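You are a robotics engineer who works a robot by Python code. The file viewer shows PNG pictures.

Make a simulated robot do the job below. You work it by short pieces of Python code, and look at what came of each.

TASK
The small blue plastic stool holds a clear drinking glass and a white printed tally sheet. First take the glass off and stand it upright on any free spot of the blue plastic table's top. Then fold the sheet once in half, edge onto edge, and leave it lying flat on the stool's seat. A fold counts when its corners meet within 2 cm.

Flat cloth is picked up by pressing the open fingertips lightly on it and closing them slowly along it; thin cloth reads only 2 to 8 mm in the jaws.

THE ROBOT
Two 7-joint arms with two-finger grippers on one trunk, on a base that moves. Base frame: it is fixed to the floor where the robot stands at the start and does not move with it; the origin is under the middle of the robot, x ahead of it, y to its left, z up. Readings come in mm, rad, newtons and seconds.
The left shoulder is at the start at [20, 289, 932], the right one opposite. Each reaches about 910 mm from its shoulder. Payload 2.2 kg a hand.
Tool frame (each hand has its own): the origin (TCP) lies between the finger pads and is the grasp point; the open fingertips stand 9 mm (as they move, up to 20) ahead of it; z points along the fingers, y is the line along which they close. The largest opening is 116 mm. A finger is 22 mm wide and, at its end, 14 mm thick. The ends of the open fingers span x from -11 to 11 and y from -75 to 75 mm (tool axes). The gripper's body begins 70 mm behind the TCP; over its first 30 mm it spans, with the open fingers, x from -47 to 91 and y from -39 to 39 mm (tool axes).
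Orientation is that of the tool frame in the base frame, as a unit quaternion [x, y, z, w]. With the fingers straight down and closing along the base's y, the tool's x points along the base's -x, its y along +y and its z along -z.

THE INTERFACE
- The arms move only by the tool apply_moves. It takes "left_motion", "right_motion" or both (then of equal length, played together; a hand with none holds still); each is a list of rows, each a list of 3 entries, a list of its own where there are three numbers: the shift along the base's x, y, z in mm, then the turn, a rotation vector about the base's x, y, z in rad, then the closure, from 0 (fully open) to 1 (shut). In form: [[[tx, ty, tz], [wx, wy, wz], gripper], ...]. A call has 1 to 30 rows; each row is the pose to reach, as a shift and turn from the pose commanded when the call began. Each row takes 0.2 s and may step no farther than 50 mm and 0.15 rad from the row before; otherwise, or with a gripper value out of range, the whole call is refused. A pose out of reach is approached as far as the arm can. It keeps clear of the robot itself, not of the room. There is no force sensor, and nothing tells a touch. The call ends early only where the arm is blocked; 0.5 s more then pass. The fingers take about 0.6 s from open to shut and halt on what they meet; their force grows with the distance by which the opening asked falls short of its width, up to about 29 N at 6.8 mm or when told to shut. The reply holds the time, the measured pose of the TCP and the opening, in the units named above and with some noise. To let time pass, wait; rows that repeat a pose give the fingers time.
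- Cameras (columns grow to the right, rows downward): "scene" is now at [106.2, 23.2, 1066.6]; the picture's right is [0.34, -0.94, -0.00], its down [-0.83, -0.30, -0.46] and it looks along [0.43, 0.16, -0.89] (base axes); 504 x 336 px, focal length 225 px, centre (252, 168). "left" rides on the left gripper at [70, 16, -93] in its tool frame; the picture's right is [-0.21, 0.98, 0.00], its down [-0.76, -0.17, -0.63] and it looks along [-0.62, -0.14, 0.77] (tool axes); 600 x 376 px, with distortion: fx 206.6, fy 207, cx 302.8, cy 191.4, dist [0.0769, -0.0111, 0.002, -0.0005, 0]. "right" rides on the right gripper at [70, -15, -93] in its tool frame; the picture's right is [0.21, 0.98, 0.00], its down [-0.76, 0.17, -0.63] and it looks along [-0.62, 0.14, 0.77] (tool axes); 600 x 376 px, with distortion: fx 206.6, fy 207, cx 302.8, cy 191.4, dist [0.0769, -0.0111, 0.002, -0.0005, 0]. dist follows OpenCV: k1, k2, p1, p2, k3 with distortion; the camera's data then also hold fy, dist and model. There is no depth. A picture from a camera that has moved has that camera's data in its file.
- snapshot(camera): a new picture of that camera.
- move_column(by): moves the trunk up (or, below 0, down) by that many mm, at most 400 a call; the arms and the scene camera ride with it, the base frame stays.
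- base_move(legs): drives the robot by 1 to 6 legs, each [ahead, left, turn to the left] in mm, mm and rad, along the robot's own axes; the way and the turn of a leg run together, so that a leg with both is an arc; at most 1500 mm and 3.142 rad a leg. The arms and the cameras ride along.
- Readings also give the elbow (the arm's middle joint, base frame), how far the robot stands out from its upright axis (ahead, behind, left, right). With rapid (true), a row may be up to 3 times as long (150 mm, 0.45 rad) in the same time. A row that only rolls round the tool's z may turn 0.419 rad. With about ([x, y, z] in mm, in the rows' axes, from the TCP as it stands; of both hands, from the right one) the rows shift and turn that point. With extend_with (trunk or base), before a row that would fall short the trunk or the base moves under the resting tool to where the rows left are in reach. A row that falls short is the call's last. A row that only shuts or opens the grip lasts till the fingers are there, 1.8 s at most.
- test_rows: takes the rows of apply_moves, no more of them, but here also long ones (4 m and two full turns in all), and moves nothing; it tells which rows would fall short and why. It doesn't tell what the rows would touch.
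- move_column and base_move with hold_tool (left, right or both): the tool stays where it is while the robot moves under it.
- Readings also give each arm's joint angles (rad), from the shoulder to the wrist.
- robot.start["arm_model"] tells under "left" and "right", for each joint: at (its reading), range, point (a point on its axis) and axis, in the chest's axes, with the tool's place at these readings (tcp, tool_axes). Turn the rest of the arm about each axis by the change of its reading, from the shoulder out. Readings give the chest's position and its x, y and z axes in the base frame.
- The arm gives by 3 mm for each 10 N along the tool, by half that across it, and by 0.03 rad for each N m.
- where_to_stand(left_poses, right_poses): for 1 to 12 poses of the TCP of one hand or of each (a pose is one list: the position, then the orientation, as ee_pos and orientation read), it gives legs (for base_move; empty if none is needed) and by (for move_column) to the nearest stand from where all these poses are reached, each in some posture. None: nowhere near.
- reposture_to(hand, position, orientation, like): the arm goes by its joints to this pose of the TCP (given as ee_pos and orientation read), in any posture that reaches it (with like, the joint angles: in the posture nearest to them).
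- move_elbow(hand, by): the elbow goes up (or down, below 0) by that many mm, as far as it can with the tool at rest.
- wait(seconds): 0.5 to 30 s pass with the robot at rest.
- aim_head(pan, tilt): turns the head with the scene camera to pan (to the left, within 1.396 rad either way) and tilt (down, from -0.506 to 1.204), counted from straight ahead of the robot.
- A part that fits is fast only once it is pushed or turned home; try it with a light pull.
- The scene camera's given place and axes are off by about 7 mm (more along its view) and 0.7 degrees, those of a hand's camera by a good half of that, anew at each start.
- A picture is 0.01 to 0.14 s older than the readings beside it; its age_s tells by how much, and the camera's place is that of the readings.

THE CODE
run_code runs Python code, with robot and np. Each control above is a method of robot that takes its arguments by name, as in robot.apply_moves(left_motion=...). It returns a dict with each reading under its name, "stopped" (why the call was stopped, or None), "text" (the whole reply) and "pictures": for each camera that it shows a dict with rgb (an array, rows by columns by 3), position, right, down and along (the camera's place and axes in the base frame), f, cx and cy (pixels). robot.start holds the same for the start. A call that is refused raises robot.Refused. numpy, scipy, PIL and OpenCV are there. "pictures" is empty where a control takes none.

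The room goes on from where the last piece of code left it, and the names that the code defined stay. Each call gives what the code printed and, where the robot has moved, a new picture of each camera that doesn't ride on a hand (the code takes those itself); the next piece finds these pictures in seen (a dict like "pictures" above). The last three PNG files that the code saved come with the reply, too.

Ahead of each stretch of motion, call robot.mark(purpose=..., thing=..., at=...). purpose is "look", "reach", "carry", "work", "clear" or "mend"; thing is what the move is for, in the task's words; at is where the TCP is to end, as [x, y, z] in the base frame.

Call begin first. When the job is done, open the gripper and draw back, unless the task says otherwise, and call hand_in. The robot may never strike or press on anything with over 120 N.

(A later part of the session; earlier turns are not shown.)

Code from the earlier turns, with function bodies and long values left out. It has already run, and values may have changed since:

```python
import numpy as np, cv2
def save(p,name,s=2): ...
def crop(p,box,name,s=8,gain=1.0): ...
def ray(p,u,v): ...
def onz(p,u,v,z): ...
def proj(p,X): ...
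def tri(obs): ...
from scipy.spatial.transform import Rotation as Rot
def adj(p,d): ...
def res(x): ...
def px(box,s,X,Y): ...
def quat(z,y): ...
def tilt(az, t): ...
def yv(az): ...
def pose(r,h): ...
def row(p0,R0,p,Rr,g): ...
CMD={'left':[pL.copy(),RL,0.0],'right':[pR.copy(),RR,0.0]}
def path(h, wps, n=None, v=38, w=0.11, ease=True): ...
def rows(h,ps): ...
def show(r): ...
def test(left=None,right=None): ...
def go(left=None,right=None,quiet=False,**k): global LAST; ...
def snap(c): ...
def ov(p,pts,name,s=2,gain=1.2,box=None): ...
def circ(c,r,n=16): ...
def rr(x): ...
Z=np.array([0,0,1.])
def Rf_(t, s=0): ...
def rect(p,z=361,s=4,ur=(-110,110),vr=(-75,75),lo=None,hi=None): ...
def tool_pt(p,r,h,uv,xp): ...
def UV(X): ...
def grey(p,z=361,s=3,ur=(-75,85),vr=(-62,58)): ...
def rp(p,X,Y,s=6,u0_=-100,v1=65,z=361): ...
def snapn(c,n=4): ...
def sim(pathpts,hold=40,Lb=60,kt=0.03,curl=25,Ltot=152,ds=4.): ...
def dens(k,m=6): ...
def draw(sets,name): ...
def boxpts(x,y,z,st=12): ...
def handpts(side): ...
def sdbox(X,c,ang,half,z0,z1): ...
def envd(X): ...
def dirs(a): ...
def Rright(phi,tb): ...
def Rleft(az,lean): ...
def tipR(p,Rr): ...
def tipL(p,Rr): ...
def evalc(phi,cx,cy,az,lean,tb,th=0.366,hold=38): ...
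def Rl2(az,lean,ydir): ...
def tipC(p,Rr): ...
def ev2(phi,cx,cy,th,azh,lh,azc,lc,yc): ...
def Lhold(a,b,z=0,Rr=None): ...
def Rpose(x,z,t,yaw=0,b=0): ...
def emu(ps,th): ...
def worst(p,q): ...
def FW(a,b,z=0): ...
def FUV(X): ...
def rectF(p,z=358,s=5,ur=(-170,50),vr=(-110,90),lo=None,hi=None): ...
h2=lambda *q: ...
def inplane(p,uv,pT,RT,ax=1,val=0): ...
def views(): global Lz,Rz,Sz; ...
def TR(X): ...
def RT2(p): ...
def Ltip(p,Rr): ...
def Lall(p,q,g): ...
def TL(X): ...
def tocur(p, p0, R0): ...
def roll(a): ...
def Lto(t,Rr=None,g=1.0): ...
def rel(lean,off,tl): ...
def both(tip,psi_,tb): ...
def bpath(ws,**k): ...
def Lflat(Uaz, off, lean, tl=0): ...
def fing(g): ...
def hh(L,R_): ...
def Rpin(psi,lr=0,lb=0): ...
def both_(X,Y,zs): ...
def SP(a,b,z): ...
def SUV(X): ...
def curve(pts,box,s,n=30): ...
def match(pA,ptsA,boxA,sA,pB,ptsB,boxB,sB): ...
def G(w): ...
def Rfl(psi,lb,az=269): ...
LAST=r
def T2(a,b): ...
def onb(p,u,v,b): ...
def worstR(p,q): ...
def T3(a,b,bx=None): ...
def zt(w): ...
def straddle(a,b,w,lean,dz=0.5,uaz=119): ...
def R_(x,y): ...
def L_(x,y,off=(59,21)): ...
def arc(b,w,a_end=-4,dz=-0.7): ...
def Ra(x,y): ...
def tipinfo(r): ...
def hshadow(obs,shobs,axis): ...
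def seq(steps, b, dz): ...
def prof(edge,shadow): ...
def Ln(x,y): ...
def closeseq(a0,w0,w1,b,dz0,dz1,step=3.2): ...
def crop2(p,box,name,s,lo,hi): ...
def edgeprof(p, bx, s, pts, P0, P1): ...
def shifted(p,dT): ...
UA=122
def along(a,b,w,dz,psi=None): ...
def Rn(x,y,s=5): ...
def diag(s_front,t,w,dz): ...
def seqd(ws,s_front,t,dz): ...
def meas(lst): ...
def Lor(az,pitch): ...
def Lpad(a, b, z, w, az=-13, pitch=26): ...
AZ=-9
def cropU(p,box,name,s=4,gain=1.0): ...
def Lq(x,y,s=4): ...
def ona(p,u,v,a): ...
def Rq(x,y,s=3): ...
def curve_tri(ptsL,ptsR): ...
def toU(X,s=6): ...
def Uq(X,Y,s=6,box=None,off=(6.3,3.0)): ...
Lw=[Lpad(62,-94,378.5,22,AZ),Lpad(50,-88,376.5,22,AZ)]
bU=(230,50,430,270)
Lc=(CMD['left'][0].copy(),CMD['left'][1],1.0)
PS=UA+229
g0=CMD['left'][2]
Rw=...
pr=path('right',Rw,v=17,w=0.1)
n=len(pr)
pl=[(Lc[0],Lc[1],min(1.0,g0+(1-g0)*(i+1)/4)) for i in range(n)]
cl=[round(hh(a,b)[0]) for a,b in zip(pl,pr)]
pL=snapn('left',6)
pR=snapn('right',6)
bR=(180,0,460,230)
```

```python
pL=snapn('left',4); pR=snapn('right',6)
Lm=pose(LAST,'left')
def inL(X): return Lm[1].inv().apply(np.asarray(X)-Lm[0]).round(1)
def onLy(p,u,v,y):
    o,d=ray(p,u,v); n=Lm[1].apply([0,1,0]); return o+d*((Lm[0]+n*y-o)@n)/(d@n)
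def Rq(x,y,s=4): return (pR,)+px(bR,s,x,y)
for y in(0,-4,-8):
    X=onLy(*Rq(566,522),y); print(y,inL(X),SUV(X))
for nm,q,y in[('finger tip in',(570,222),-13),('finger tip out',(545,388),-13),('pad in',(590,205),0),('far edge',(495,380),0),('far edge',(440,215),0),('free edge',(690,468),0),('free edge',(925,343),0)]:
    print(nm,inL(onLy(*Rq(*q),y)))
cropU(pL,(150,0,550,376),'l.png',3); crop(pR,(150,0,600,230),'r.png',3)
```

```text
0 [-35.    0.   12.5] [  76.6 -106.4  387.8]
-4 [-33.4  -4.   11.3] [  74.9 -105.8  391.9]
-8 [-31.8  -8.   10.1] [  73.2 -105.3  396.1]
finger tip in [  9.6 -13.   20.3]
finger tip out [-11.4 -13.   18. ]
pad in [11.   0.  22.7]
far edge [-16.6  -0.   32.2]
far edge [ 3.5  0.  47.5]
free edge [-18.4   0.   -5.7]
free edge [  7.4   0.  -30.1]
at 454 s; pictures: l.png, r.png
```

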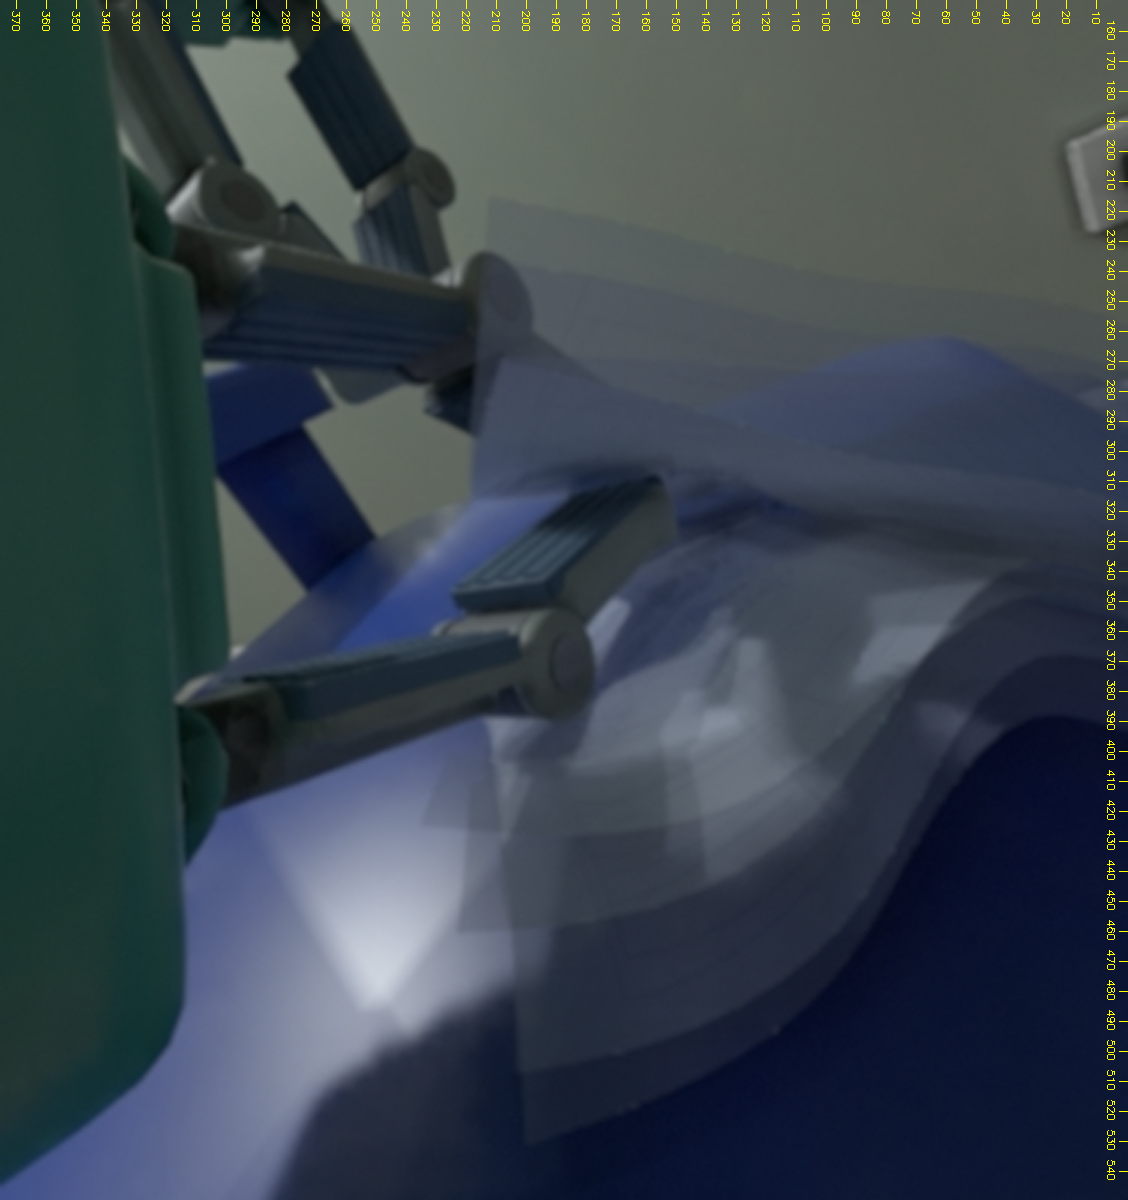

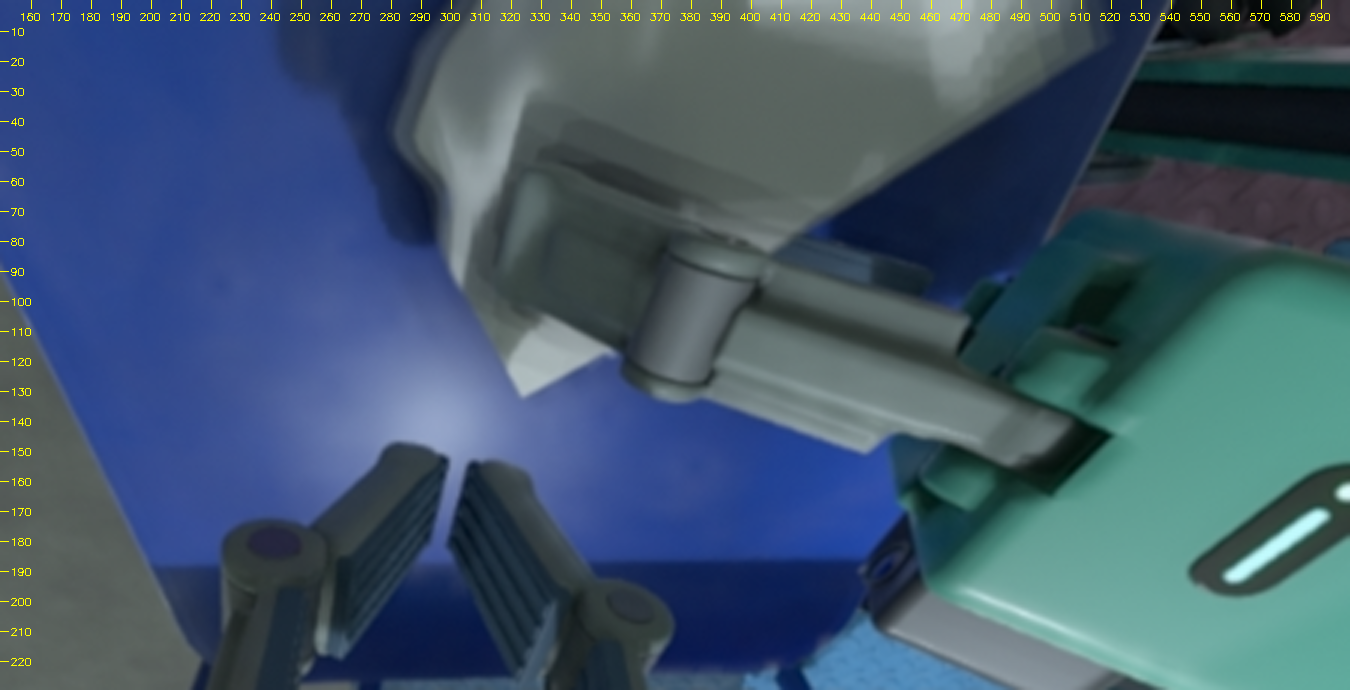

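```python
ex=Lm[1].apply([1,0,0]); ez=Lm[1].apply([0,0,1]); eh=np.array([ez[0],ez[1],0]); eh/=np.linalg.norm(eh)
def Rw_(x,t,z,w=3):
    Pp=Lm[0]+ex*x+eh*t; s_=SUV(Pp); return along(s_[0],s_[1],w,z-359.4,psi=PS)
Wd=[Rw_(-33,11,408),Rw_(-30,11,392),Rw_(-29,11,378),Rw_(-29,11,367)]
pr=path('right',Wd,v=7,w=0.1)
Lme=(Lm[0],Lm[1],1.0)
print(len(pr),[round(hh(Lme,b)[0],1) for b in pr],hh(Lme,pr[-1]))
robot.mark(purpose='work',thing='tally sheet',at=Wd[-1][0].round().tolist())
assert min(hh(Lme,b)[0] for b in pr)>=2.5
r=go(right=pr)
pL=snap('left'); pR=snap('right')
cropU(pL,(180,0,520,330),'l.png',3); crop(pR,(150,0,600,260),'r.png',3)
```

```text
12 [np.float64(19.3), np.float64(14.7), np.float64(11.1), np.float64(8.5), np.float64(5.5), np.float64(4.3), np.float64(3.4), np.float64(2.9), np.float64(2.3), np.float64(1.8), np.float64(2.3), np.float64(2.4)] (np.float64(2.4), array([-14., -27., -29.]), array([ 14.,  27., -42.]))
Traceback (most recent call last):
  File "code225", line 9, in <module>
    assert min(hh(Lme,b)[0] for b in pr)>=2.5
           ^^^^^^^^^^^^^^^^^^^^^^^^^^^^^^^^^^
AssertionError
at 454 s; pictures: none, as the robot has not moved
```

```python
def Rw_(x,t,z,lean=9,w=3):
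    Pp=Lm[0]+ex*x+eh*t; Pp[2]=z
    q=Rot.from_rotvec(np.cross(Z,-ex)*np.radians(lean))*Rfl(PS,0,0)
    return (Pp-q.apply([0,0,zt(w)]),q,G(w))
print((Rw_(-29,11,367)[1].apply([0,0,-1])@ex).round(2))
Wd=[Rw_(-33,11,408,6),Rw_(-30,11,392),Rw_(-29,11,378),Rw_(-29,11,366)]
pr=path('right',Wd,v=7,w=0.06)
cl=[float(hh(Lme,b)[0]) for b in pr]; print(len(pr),cl,hh(Lme,pr[-1]),worstR(*pr[-1][:2])[0])
robot.mark(purpose='work',thing='tally sheet',at=Wd[-1][0].round().tolist())
assert min(cl)>=4.5
r=go(right=pr)
pL=snap('left'); pR=snap('right')
cropU(pL,(180,0,520,330),'l.png',3); crop(pR,(150,0,600,260),'r.png',3)
```

```text
-0.15
12 [19.6, 15.6, 12.8, 10.0, 8.3, 7.8, 7.7, 7.1, 7.2, 7.1, 7.2, 7.0] (np.float64(7.0), array([-14.,  -0., -15.]), array([ 14.,  27., -15.])) 69
t 456.9 stopped None
left [606.2, -90.4, 387.3] [-0.554, 0.647, -0.402, 0.336] open 1.4 cmd [606.  -91.2 395.4] J [0.85, -0.262, 1.401, 0.815, -0.3, 0.873, 0.183] elbow [268.7, 202.7, 624.7]
right [618.5, -62.7, 390.7] [-0.648, 0.757, -0.054, -0.061] open 6.7 cmd [620.4 -64.  385. ] J [1.374, 0.086, 1.002, 0.904, -1.44, -1.134, -0.433] elbow [429.5, -241.1, 768.8]
chest [23.1, 3.2, 866.0] [18.3, 4.2, 0.123] [1.0, 491.0]
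at 457 s; pictures: scene, l.png, r.png
```

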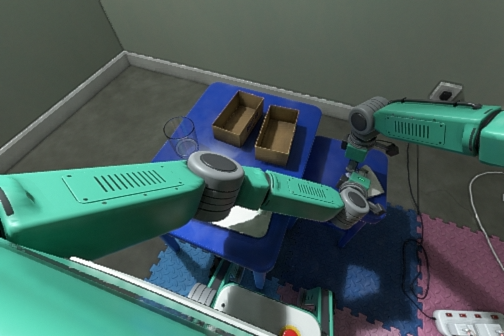

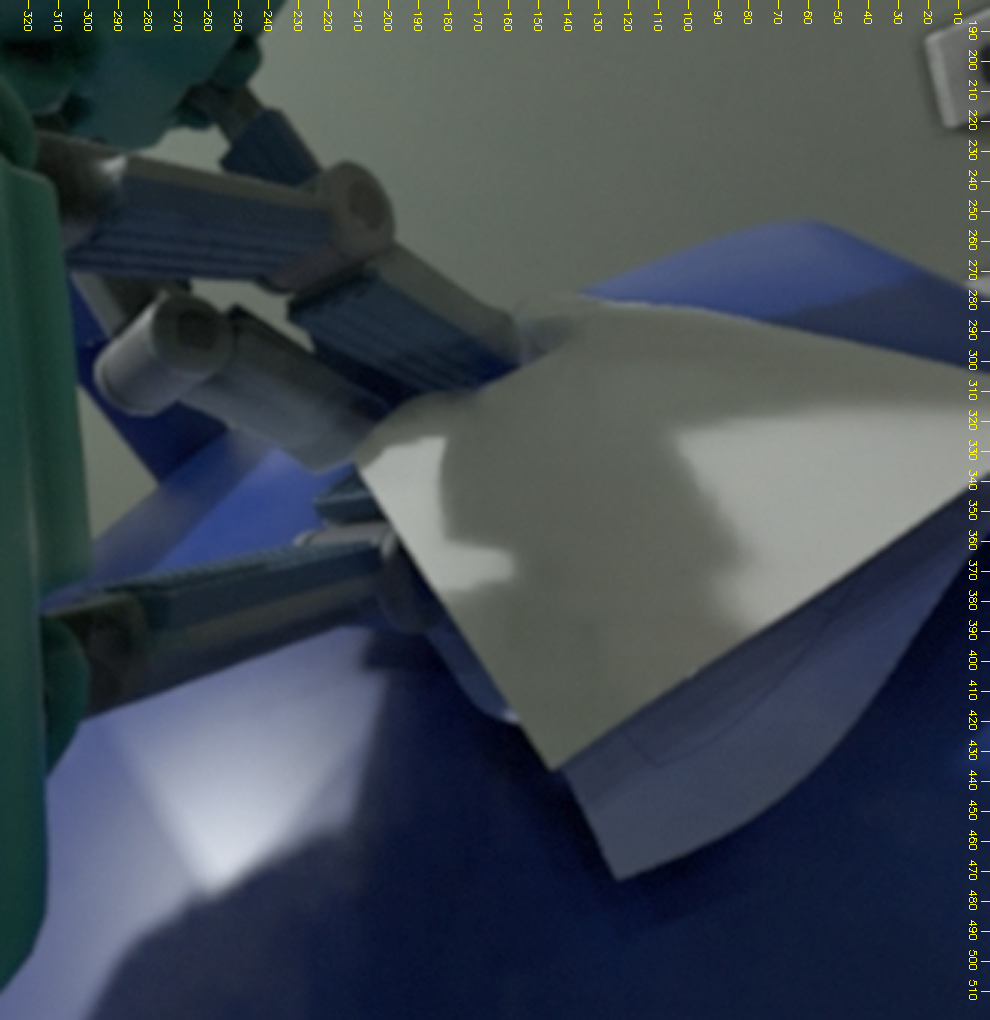

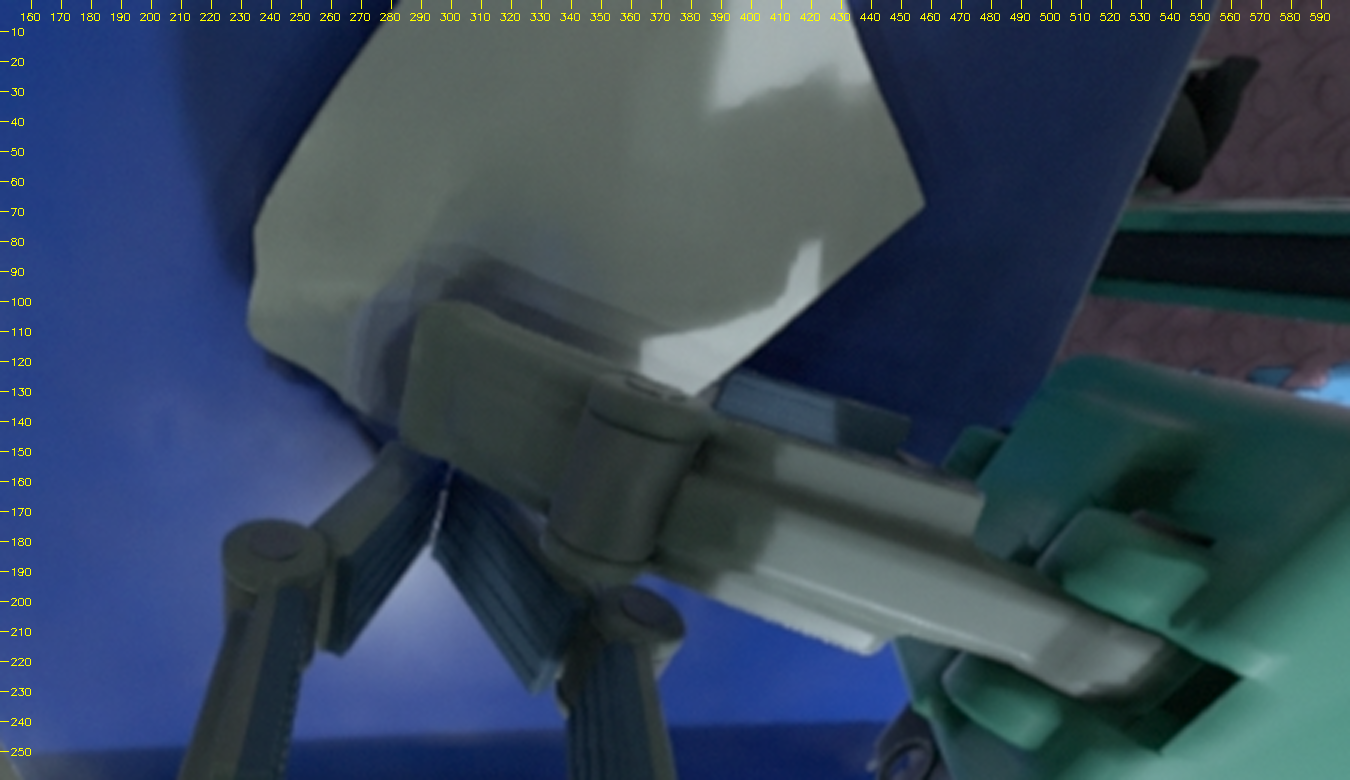

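```python
pL_w,pR_w,r_w=pL,pR,LAST
Wl=[Rw_(-31,11,380),Rw_(-36,11,398),Rw_(-44,13,416)]
robot.mark(purpose='mend',thing='tally sheet',at=Wl[-1][0].round().tolist())
r=go(right=path('right',Wl,v=10,w=0.06))
pL=snap('left'); pR=snap('right')
cropU(pL,(180,0,520,330),'l.png',3); crop(pR,(150,0,600,260),'r.png',3)
```

```text
t 459.0 stopped None
left [604.3, -93.0, 393.8] [-0.55, 0.646, -0.402, 0.343] open 1.4 cmd [606.  -91.2 395.4] J [0.859, -0.255, 1.403, 0.852, -0.298, 0.904, 0.168] elbow [272.9, 204.4, 624.2]
right [624.5, -49.9, 434.1] [-0.649, 0.757, -0.053, -0.059] open 2.5 cmd [624.8 -49.5 435. ] J [1.45, 0.098, 1.03, 0.972, -1.424, -1.19, -0.408] elbow [434.4, -244.2, 791.9]
chest [23.2, 4.2, 862.8] [18.3, 4.2, 0.123] [1.0, 491.0]
at 459 s; pictures: scene, l.png, r.png
```

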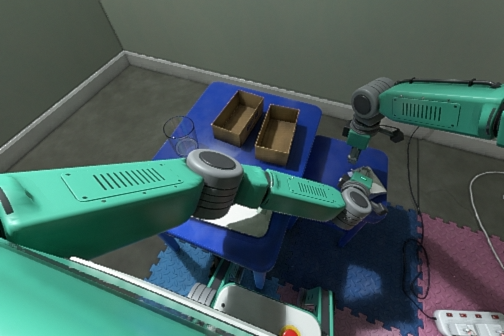

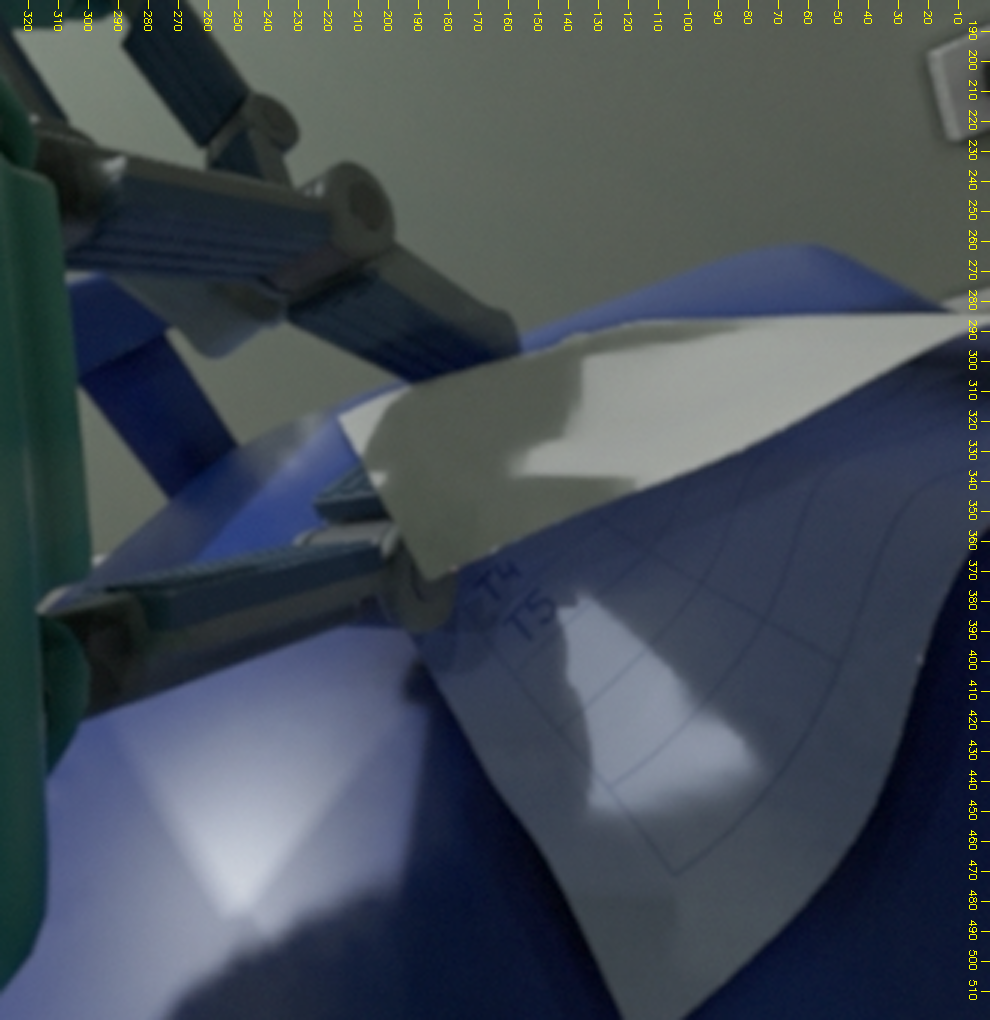

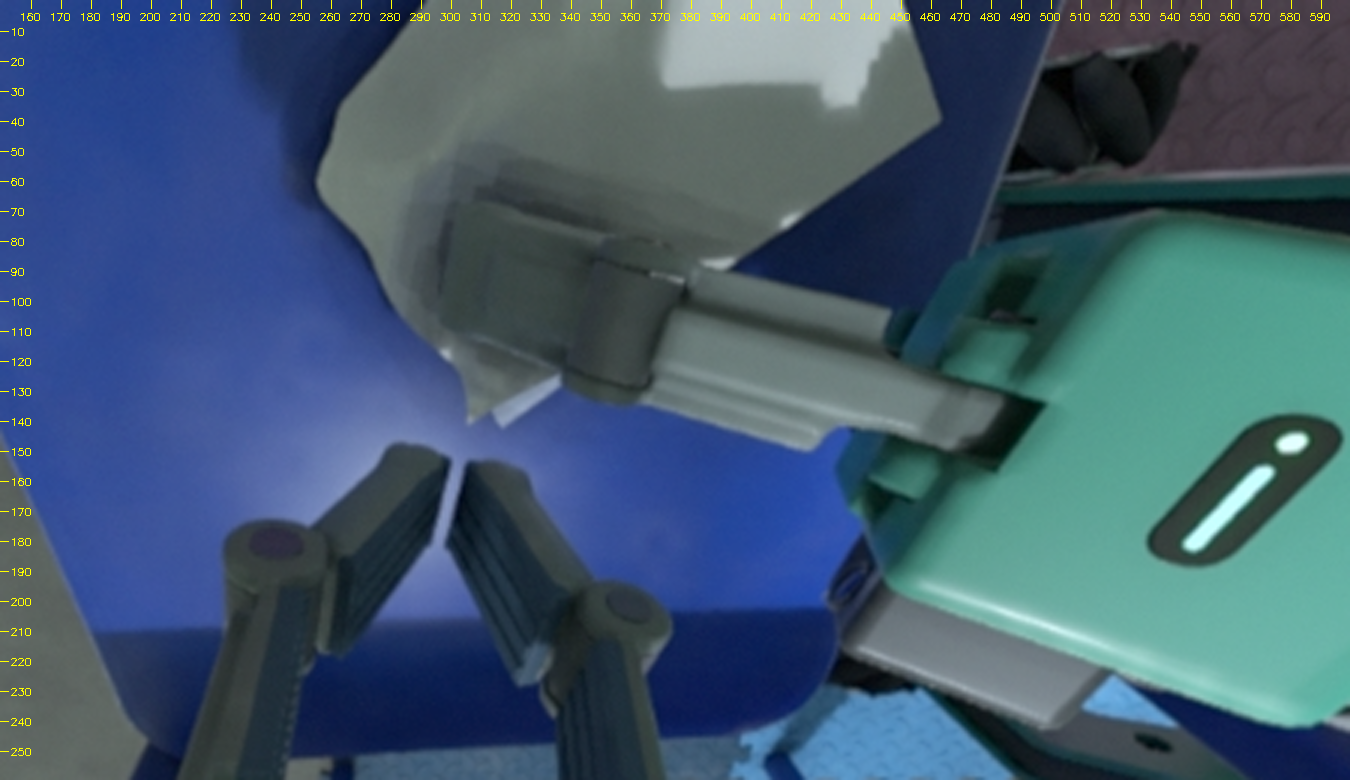

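```python
Lo=(CMD['left'][0].copy(),CMD['left'][1],G(24))
Rw=[along(45,-146,3,58,psi=UA+238),along(2,-126,3,46,psi=UA+258),along(-8,-92,10,40,psi=UA+270)]
pr=path('right',Rw,v=16,w=0.1); n=len(pr)
pl=[(Lo[0],Lo[1],1+(Lo[2]-1)*min(1,max(0,(i-3)/4))) for i in range(n)]
cl=[round(hh(a,b)[0]) for a,b in zip(pl,pr)]; print(n,cl)
assert min(cl)>=16
robot.mark(purpose='reach',thing='tally sheet',at=Rw[-1][0].round().tolist())
r=go(left=pl,right=pr)
pL=snapn('left',3); pR=snapn('right',3)
cropU(pL,(180,0,560,330),'l.png',3); bR=(200,110,480,300); crop(pR,bR,'r.png',4)
```

```text
12 [18, 18, 19, 22, 25, 24, 25, 25, 25, 25, 28, 30]
t 461.9 stopped None
left [604.2, -93.5, 394.0] [-0.55, 0.648, -0.401, 0.342] open 24.6 cmd [606.  -91.2 395.4] J [0.86, -0.253, 1.403, 0.855, -0.291, 0.904, 0.162] elbow [272.9, 204.4, 624.2]
right [652.8, -140.3, 417.5] [0.874, -0.486, 0.0, -0.003] open 10.3 cmd [ 653.7 -140.4  419.3] J [1.422, 0.354, 1.089, 1.066, -1.431, -1.03, -1.292] elbow [432.5, -335.5, 788.6]
chest [24.0, 2.0, 862.7] [18.3, 4.2, 0.123] [1.0, 491.0]
at 462 s; pictures: scene, l.png, r.png
```

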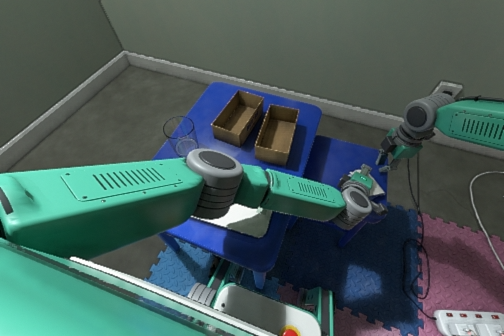

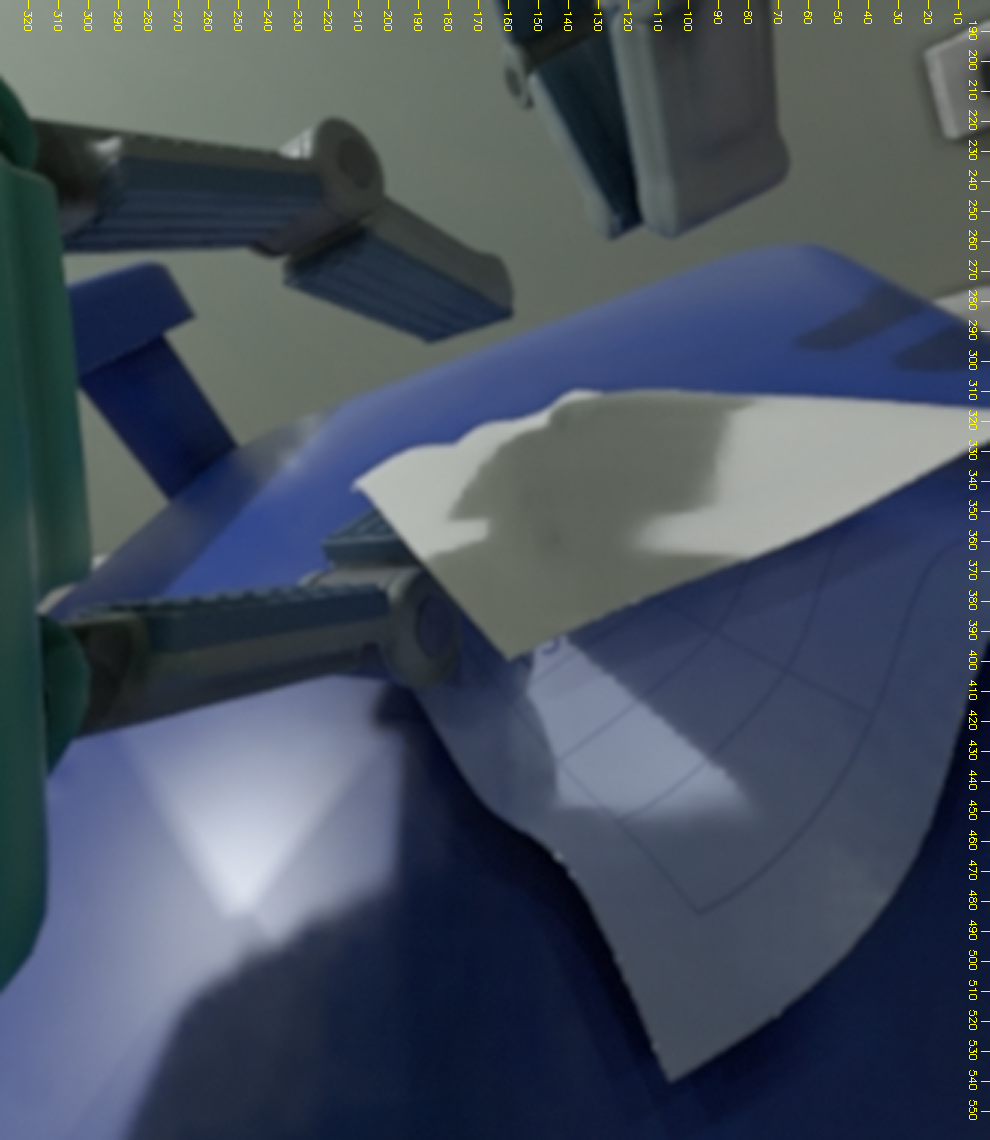

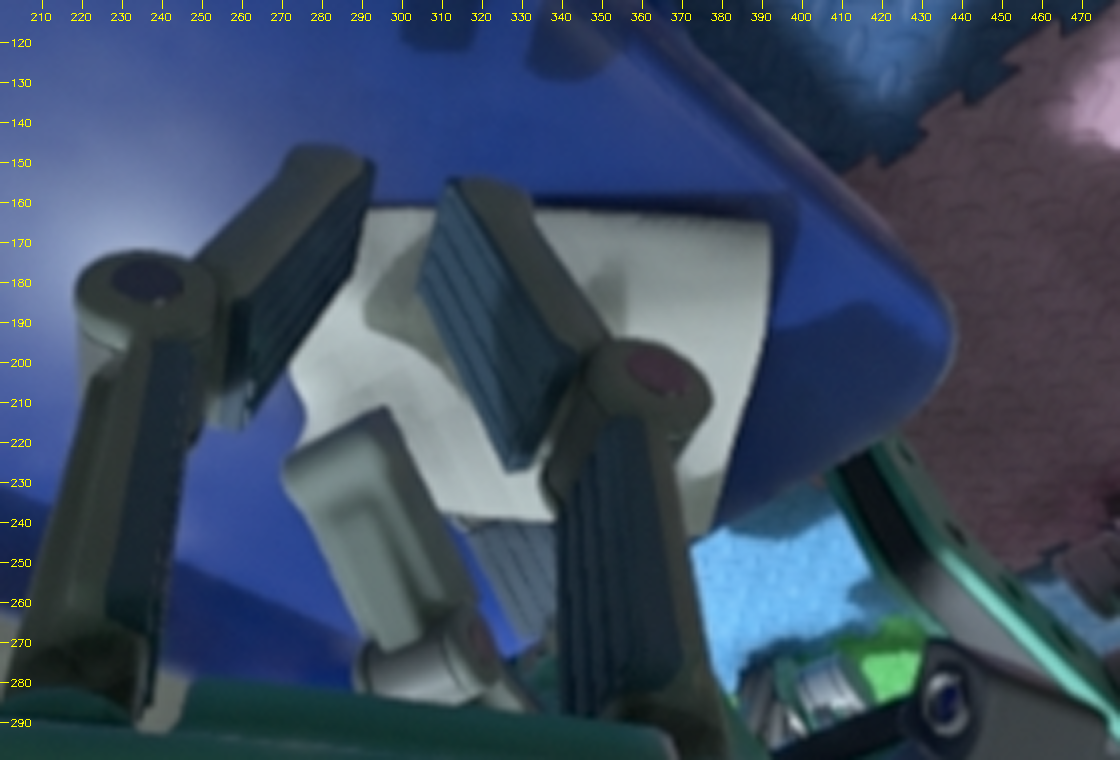

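```python
def Rq(x,y,s=4): return (pR,)+px(bR,s,x,y)
for z in(361,365): print(z,[SUV(onz(*Rq(*q),z)).tolist() for q in[(375,209),(435,208),(545,209),(650,216),(769,224)]])
print('fold h',[hshadow(Rq(*a),Rq(*b),0).tolist() for a,b in[((400,208),(410,200)),((560,209),(590,195)),((700,219),(740,195))]])
```

```text
361 [[11.8, -94.4, 361.0], [8.8, -82.1, 361.0], [4.2, -59.5, 361.0], [1.1, -37.5, 361.0], [-2.2, -12.6, 361.0]]
365 [[9.4, -94.6, 365.0], [6.5, -82.7, 365.0], [1.9, -60.7, 365.0], [-1.0, -39.2, 365.0], [-4.2, -15.0, 365.0]]
fold h [[11.0, -89.2, 360.0], [2.9, -56.7, 362.0], [-2.2, -28.8, 364.5]]
at 462 s; pictures: none, as the robot has not moved
```

```python
Rh=[along(1,-68,28,22,psi=UA+279),along(2.5,-62,30,3.2,psi=UA+280.5)]
pr=path('right',Rh,v=9,w=0.1)
print(min(hh(CMD['left'],p)[0] for p in pr))
robot.mark(purpose='reach',thing='tally sheet',at=Rh[-1][0].round().tolist())
r=go(right=pr,quiet=True)
Lw=[Lpad(62,-78,377.5,24,AZ),Lpad(84,-60,380,24,AZ),Lpad(112,-36,386,24,AZ)]
pl=path('left',Lw,v=9,w=0.1)
print([worst(a[0],a[1])[0] for a in pl[::2]])
robot.mark(purpose='clear',thing='tally sheet',at=Lw[-1][0].round().tolist())
r=go(left=pl)
pL=snapn('left',4); pR=snapn('right',3)
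bU=(240,0,460,240); cropU(pL,bU,'l.png',5); bR=(150,110,480,300); crop(pR,bR,'r.png',3)
```

```text
10.9
[65, 59, 54, 48, 44, 40]
t 466.9 stopped None
left [529.8, -67.7, 405.4] [-0.55, 0.648, -0.401, 0.342] open 24.6 cmd [529.4 -66.2 405.9] J [0.822, -0.068, 1.377, 1.285, -0.328, 1.159, 0.129] elbow [268.0, 269.3, 607.3]
right [622.1, -148.3, 382.3] [0.915, -0.404, -0.003, -0.002] open 28.6 cmd [ 622.7 -147.4  383.5] J [1.379, 0.389, 1.059, 1.148, -1.494, -0.962, -1.401] elbow [426.1, -352.0, 773.7]
chest [24.0, 3.6, 864.8] [18.3, 4.2, 0.123] [1.0, 491.0]
at 467 s; pictures: scene, l.png, r.png
```

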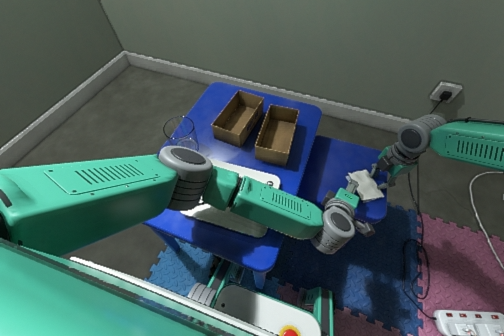

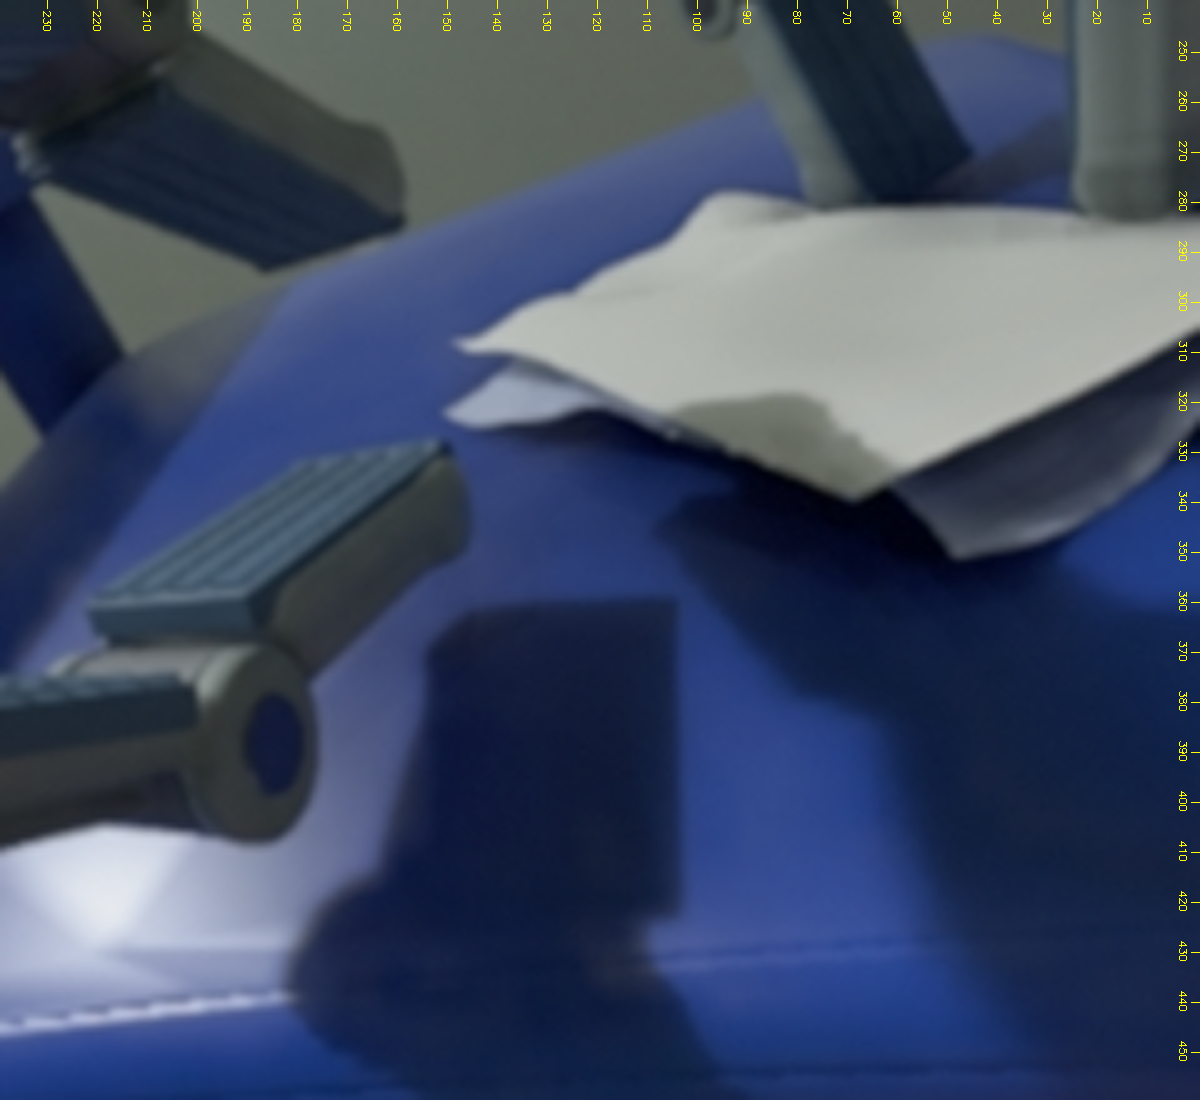

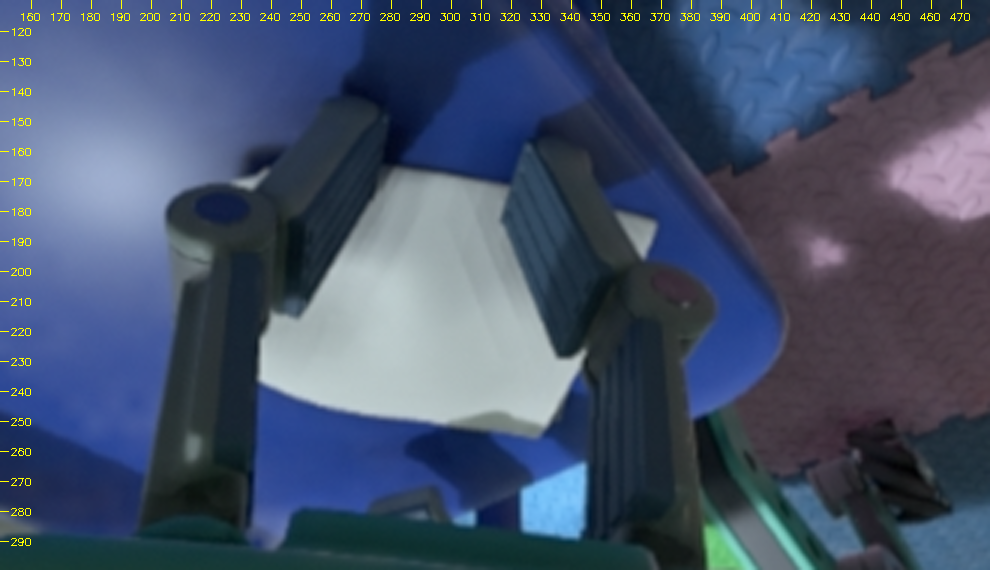

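```python
Rl=[along(2.5,-62,30,14,psi=UA+280.5),along(14,-60,70,40,psi=UA+280.5),along(30,-58,105,66,psi=UA+280.5)]
pr=path('right',Rl,v=12,w=0.1)
print(min(hh(CMD['left'],p)[0] for p in pr))
robot.mark(purpose='clear',thing='tally sheet',at=Rl[-1][0].round().tolist())
r=go(right=pr)
pL=snapn('left',6); pR=snapn('right',6)
bU=(240,0,400,180); cropU(pL,bU,'l.png',6); bR=(220,100,400,240); crop(pR,bR,'r.png',6)
```

```text
61.4
t 468.8 stopped None
left [529.2, -67.4, 403.6] [-0.55, 0.648, -0.401, 0.342] open 24.6 cmd [529.4 -66.2 405.9] J [0.822, -0.066, 1.377, 1.286, -0.326, 1.161, 0.129] elbow [267.0, 270.7, 603.5]
right [605.8, -125.7, 437.9] [0.915, -0.403, -0.001, -0.002] open 105.3 cmd [ 604.8 -126.2  437.4] J [1.496, 0.419, 1.051, 1.337, -1.51, -1.016, -1.265] elbow [428.0, -359.7, 812.5]
chest [23.7, 3.7, 863.1] [18.3, 4.2, 0.123] [1.0, 491.0]
at 469 s; pictures: scene, l.png, r.png
```

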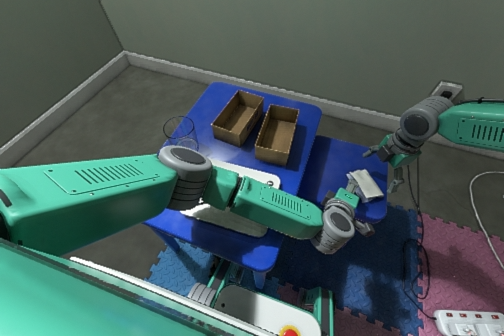

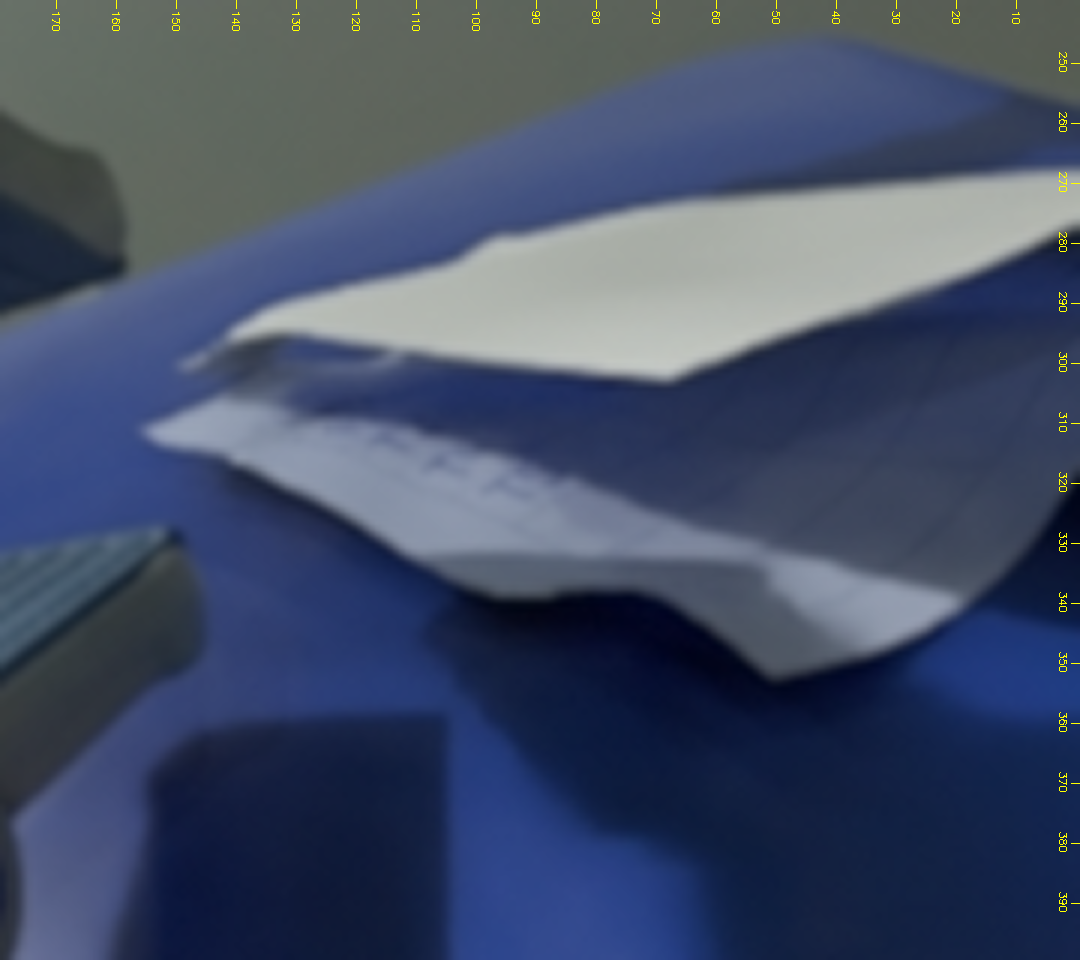

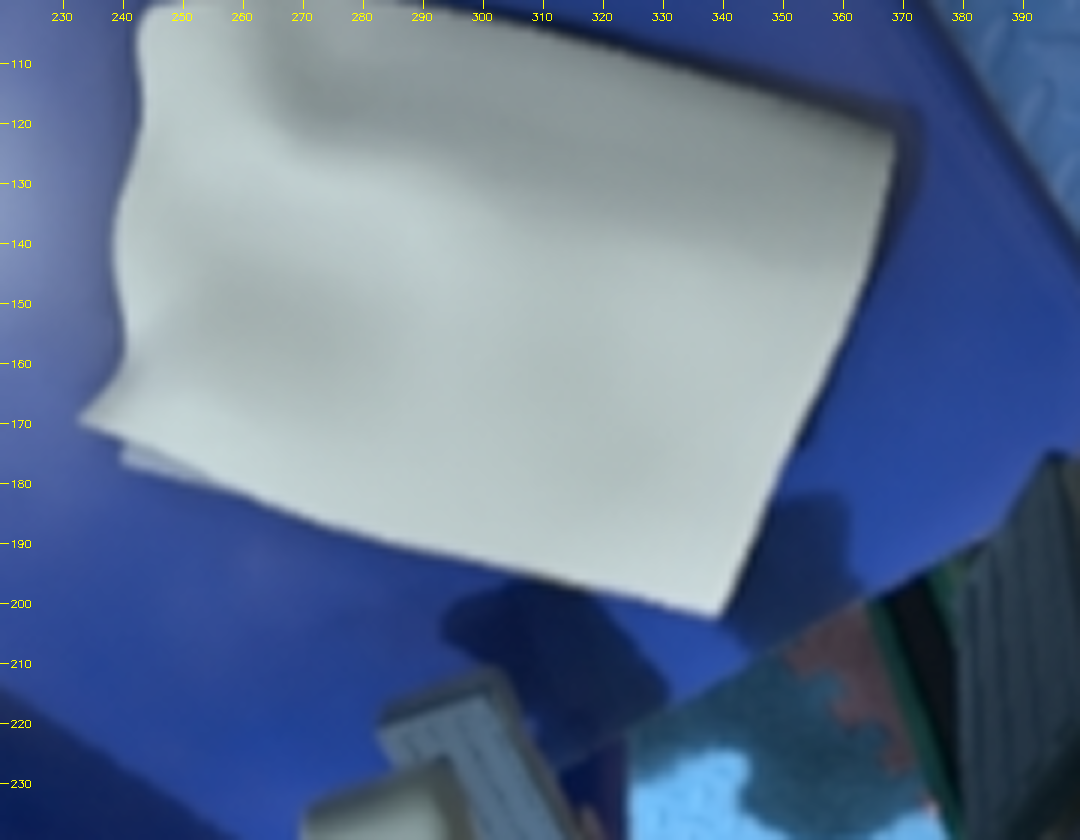

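```python
def Rq(x,y,s=6): return (pR,)+px(bR,s,x,y)
P={}
for nm,a,b in[('topfar',(77,420),(178,367)),('botfar',(120,463),(142,432)),('topnear',(720,619),(675,380))]:
    X,e=tri([Rq(*a),Uq(*b)]); P[nm]=X; print(nm,SUV(X).tolist(),e)
print('far',np.linalg.norm(P['topfar']-P['botfar']))
print('botnear',[SUV(onz(*Uq(775,683),z)).tolist() for z in(362,365,368)])
F=[onz(*Rq(*q),362) for q in[(897,135),(750,92),(600,45),(450,5)]]; print([SUV(f).tolist() for f in F])
crop(pR,(200,70,400,220),'r.png',5)
```

```text
topfar [78.9, -102.6, 377.7] [1.7, 1.7]
botfar [89.3, -96.1, 372.3] [0.9, 0.9]
topnear [69.6, -2.3, 387.4] [1.9, 1.9]
far 13.47330694373138
botnear [[71.4, 2.8, 362.0], [73.7, 6.5, 365.0], [76.1, 10.2, 368.0]]
[[2.8, -10.7, 362.0], [5.3, -32.1, 362.0], [7.6, -53.2, 362.0], [10.7, -73.0, 362.0]]
at 469 s; pictures: r.png
```

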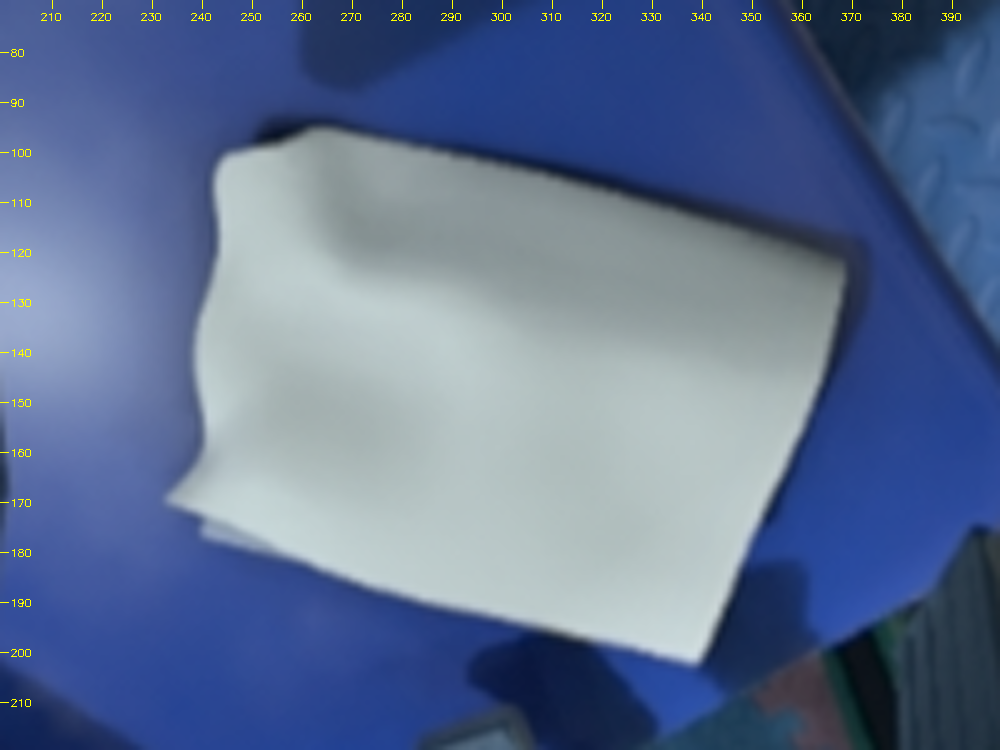

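```python
O=SP(2.3,-8.5,0); UA=129.3; U=dirs(UA)[0]; V=dirs(UA+90)[0]
print([SUV(f).tolist() for f in F],{k:SUV(v).tolist() for k,v in P.items()})
PS2=UA+270
Wd=[along(19,-48,54,40,psi=PS2),along(18.5,-48,48,26,psi=PS2),along(18.5,-48,48,-0.3,psi=PS2)]
robot.mark(purpose='work',thing='tally sheet',at=Wd[-1][0].round().tolist())
ps=path('right',Wd,v=7,w=0.1)
print(len(ps),min(hh(CMD['left'],p)[0] for p in ps))
r=go(right=ps)
pL=snapn('left',4); cropU(pL,bU,'loaded.png',5)
Wl=[along(18.5,-48,48,12,psi=PS2),along(22,-50,70,40,psi=PS2),along(30,-50,105,66,psi=PS2)]
robot.mark(purpose='clear',thing='tally sheet',at=Wl[-1][0].round().tolist())
r=go(right=path('right',Wl,v=9,w=0.05))
pL=snapn('left',6); pR=snapn('right',6)
cropU(pL,bU,'l.png',6); bR=(220,80,400,220); crop(pR,bR,'r.png',6)
```

```text
[[0.2, -2.2, 362.0], [-0.0, -23.7, 362.0], [-0.4, -45.0, 362.0], [0.1, -65.0, 362.0]] {'topfar': [64.0, -103.1, 377.7], 'botfar': [75.2, -97.9, 372.3], 'topnear': [67.6, -2.4, 387.4]}
11 36.5
t 471.2 stopped None
left [529.1, -67.4, 403.8] [-0.55, 0.648, -0.401, 0.342] open 24.6 cmd [529.4 -66.2 405.9] J [0.822, -0.066, 1.377, 1.285, -0.328, 1.161, 0.129] elbow [268.0, 271.1, 604.0]
right [603.4, -132.4, 381.4] [0.903, -0.43, -0.002, -0.002] open 48.3 cmd [ 602.9 -131.2  379.7] J [1.391, 0.379, 1.035, 1.22, -1.525, -0.944, -1.253] elbow [426.5, -345.6, 776.5]
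chest [23.9, 3.1, 863.9] [18.3, 4.2, 0.123] [1.0, 491.0]
t 473.2 stopped None
left [529.2, -67.4, 403.6] [-0.55, 0.648, -0.401, 0.342] open 24.6 cmd [529.4 -66.2 405.9] J [0.81, -0.065, 1.393, 1.281, -0.34, 1.154, 0.119] elbow [267.0, 274.6, 603.2]
right [597.8, -121.6, 437.1] [0.903, -0.43, -0.001, -0.003] open 104.3 cmd [ 597.2 -121.   437.4] J [1.494, 0.417, 1.047, 1.356, -1.524, -1.011, -1.182] elbow [433.6, -354.9, 814.8]
chest [23.7, 2.9, 864.7] [18.3, 4.2, 0.123] [1.0, 491.0]
at 473 s; pictures: scene, loaded.png, l.png, r.png
```

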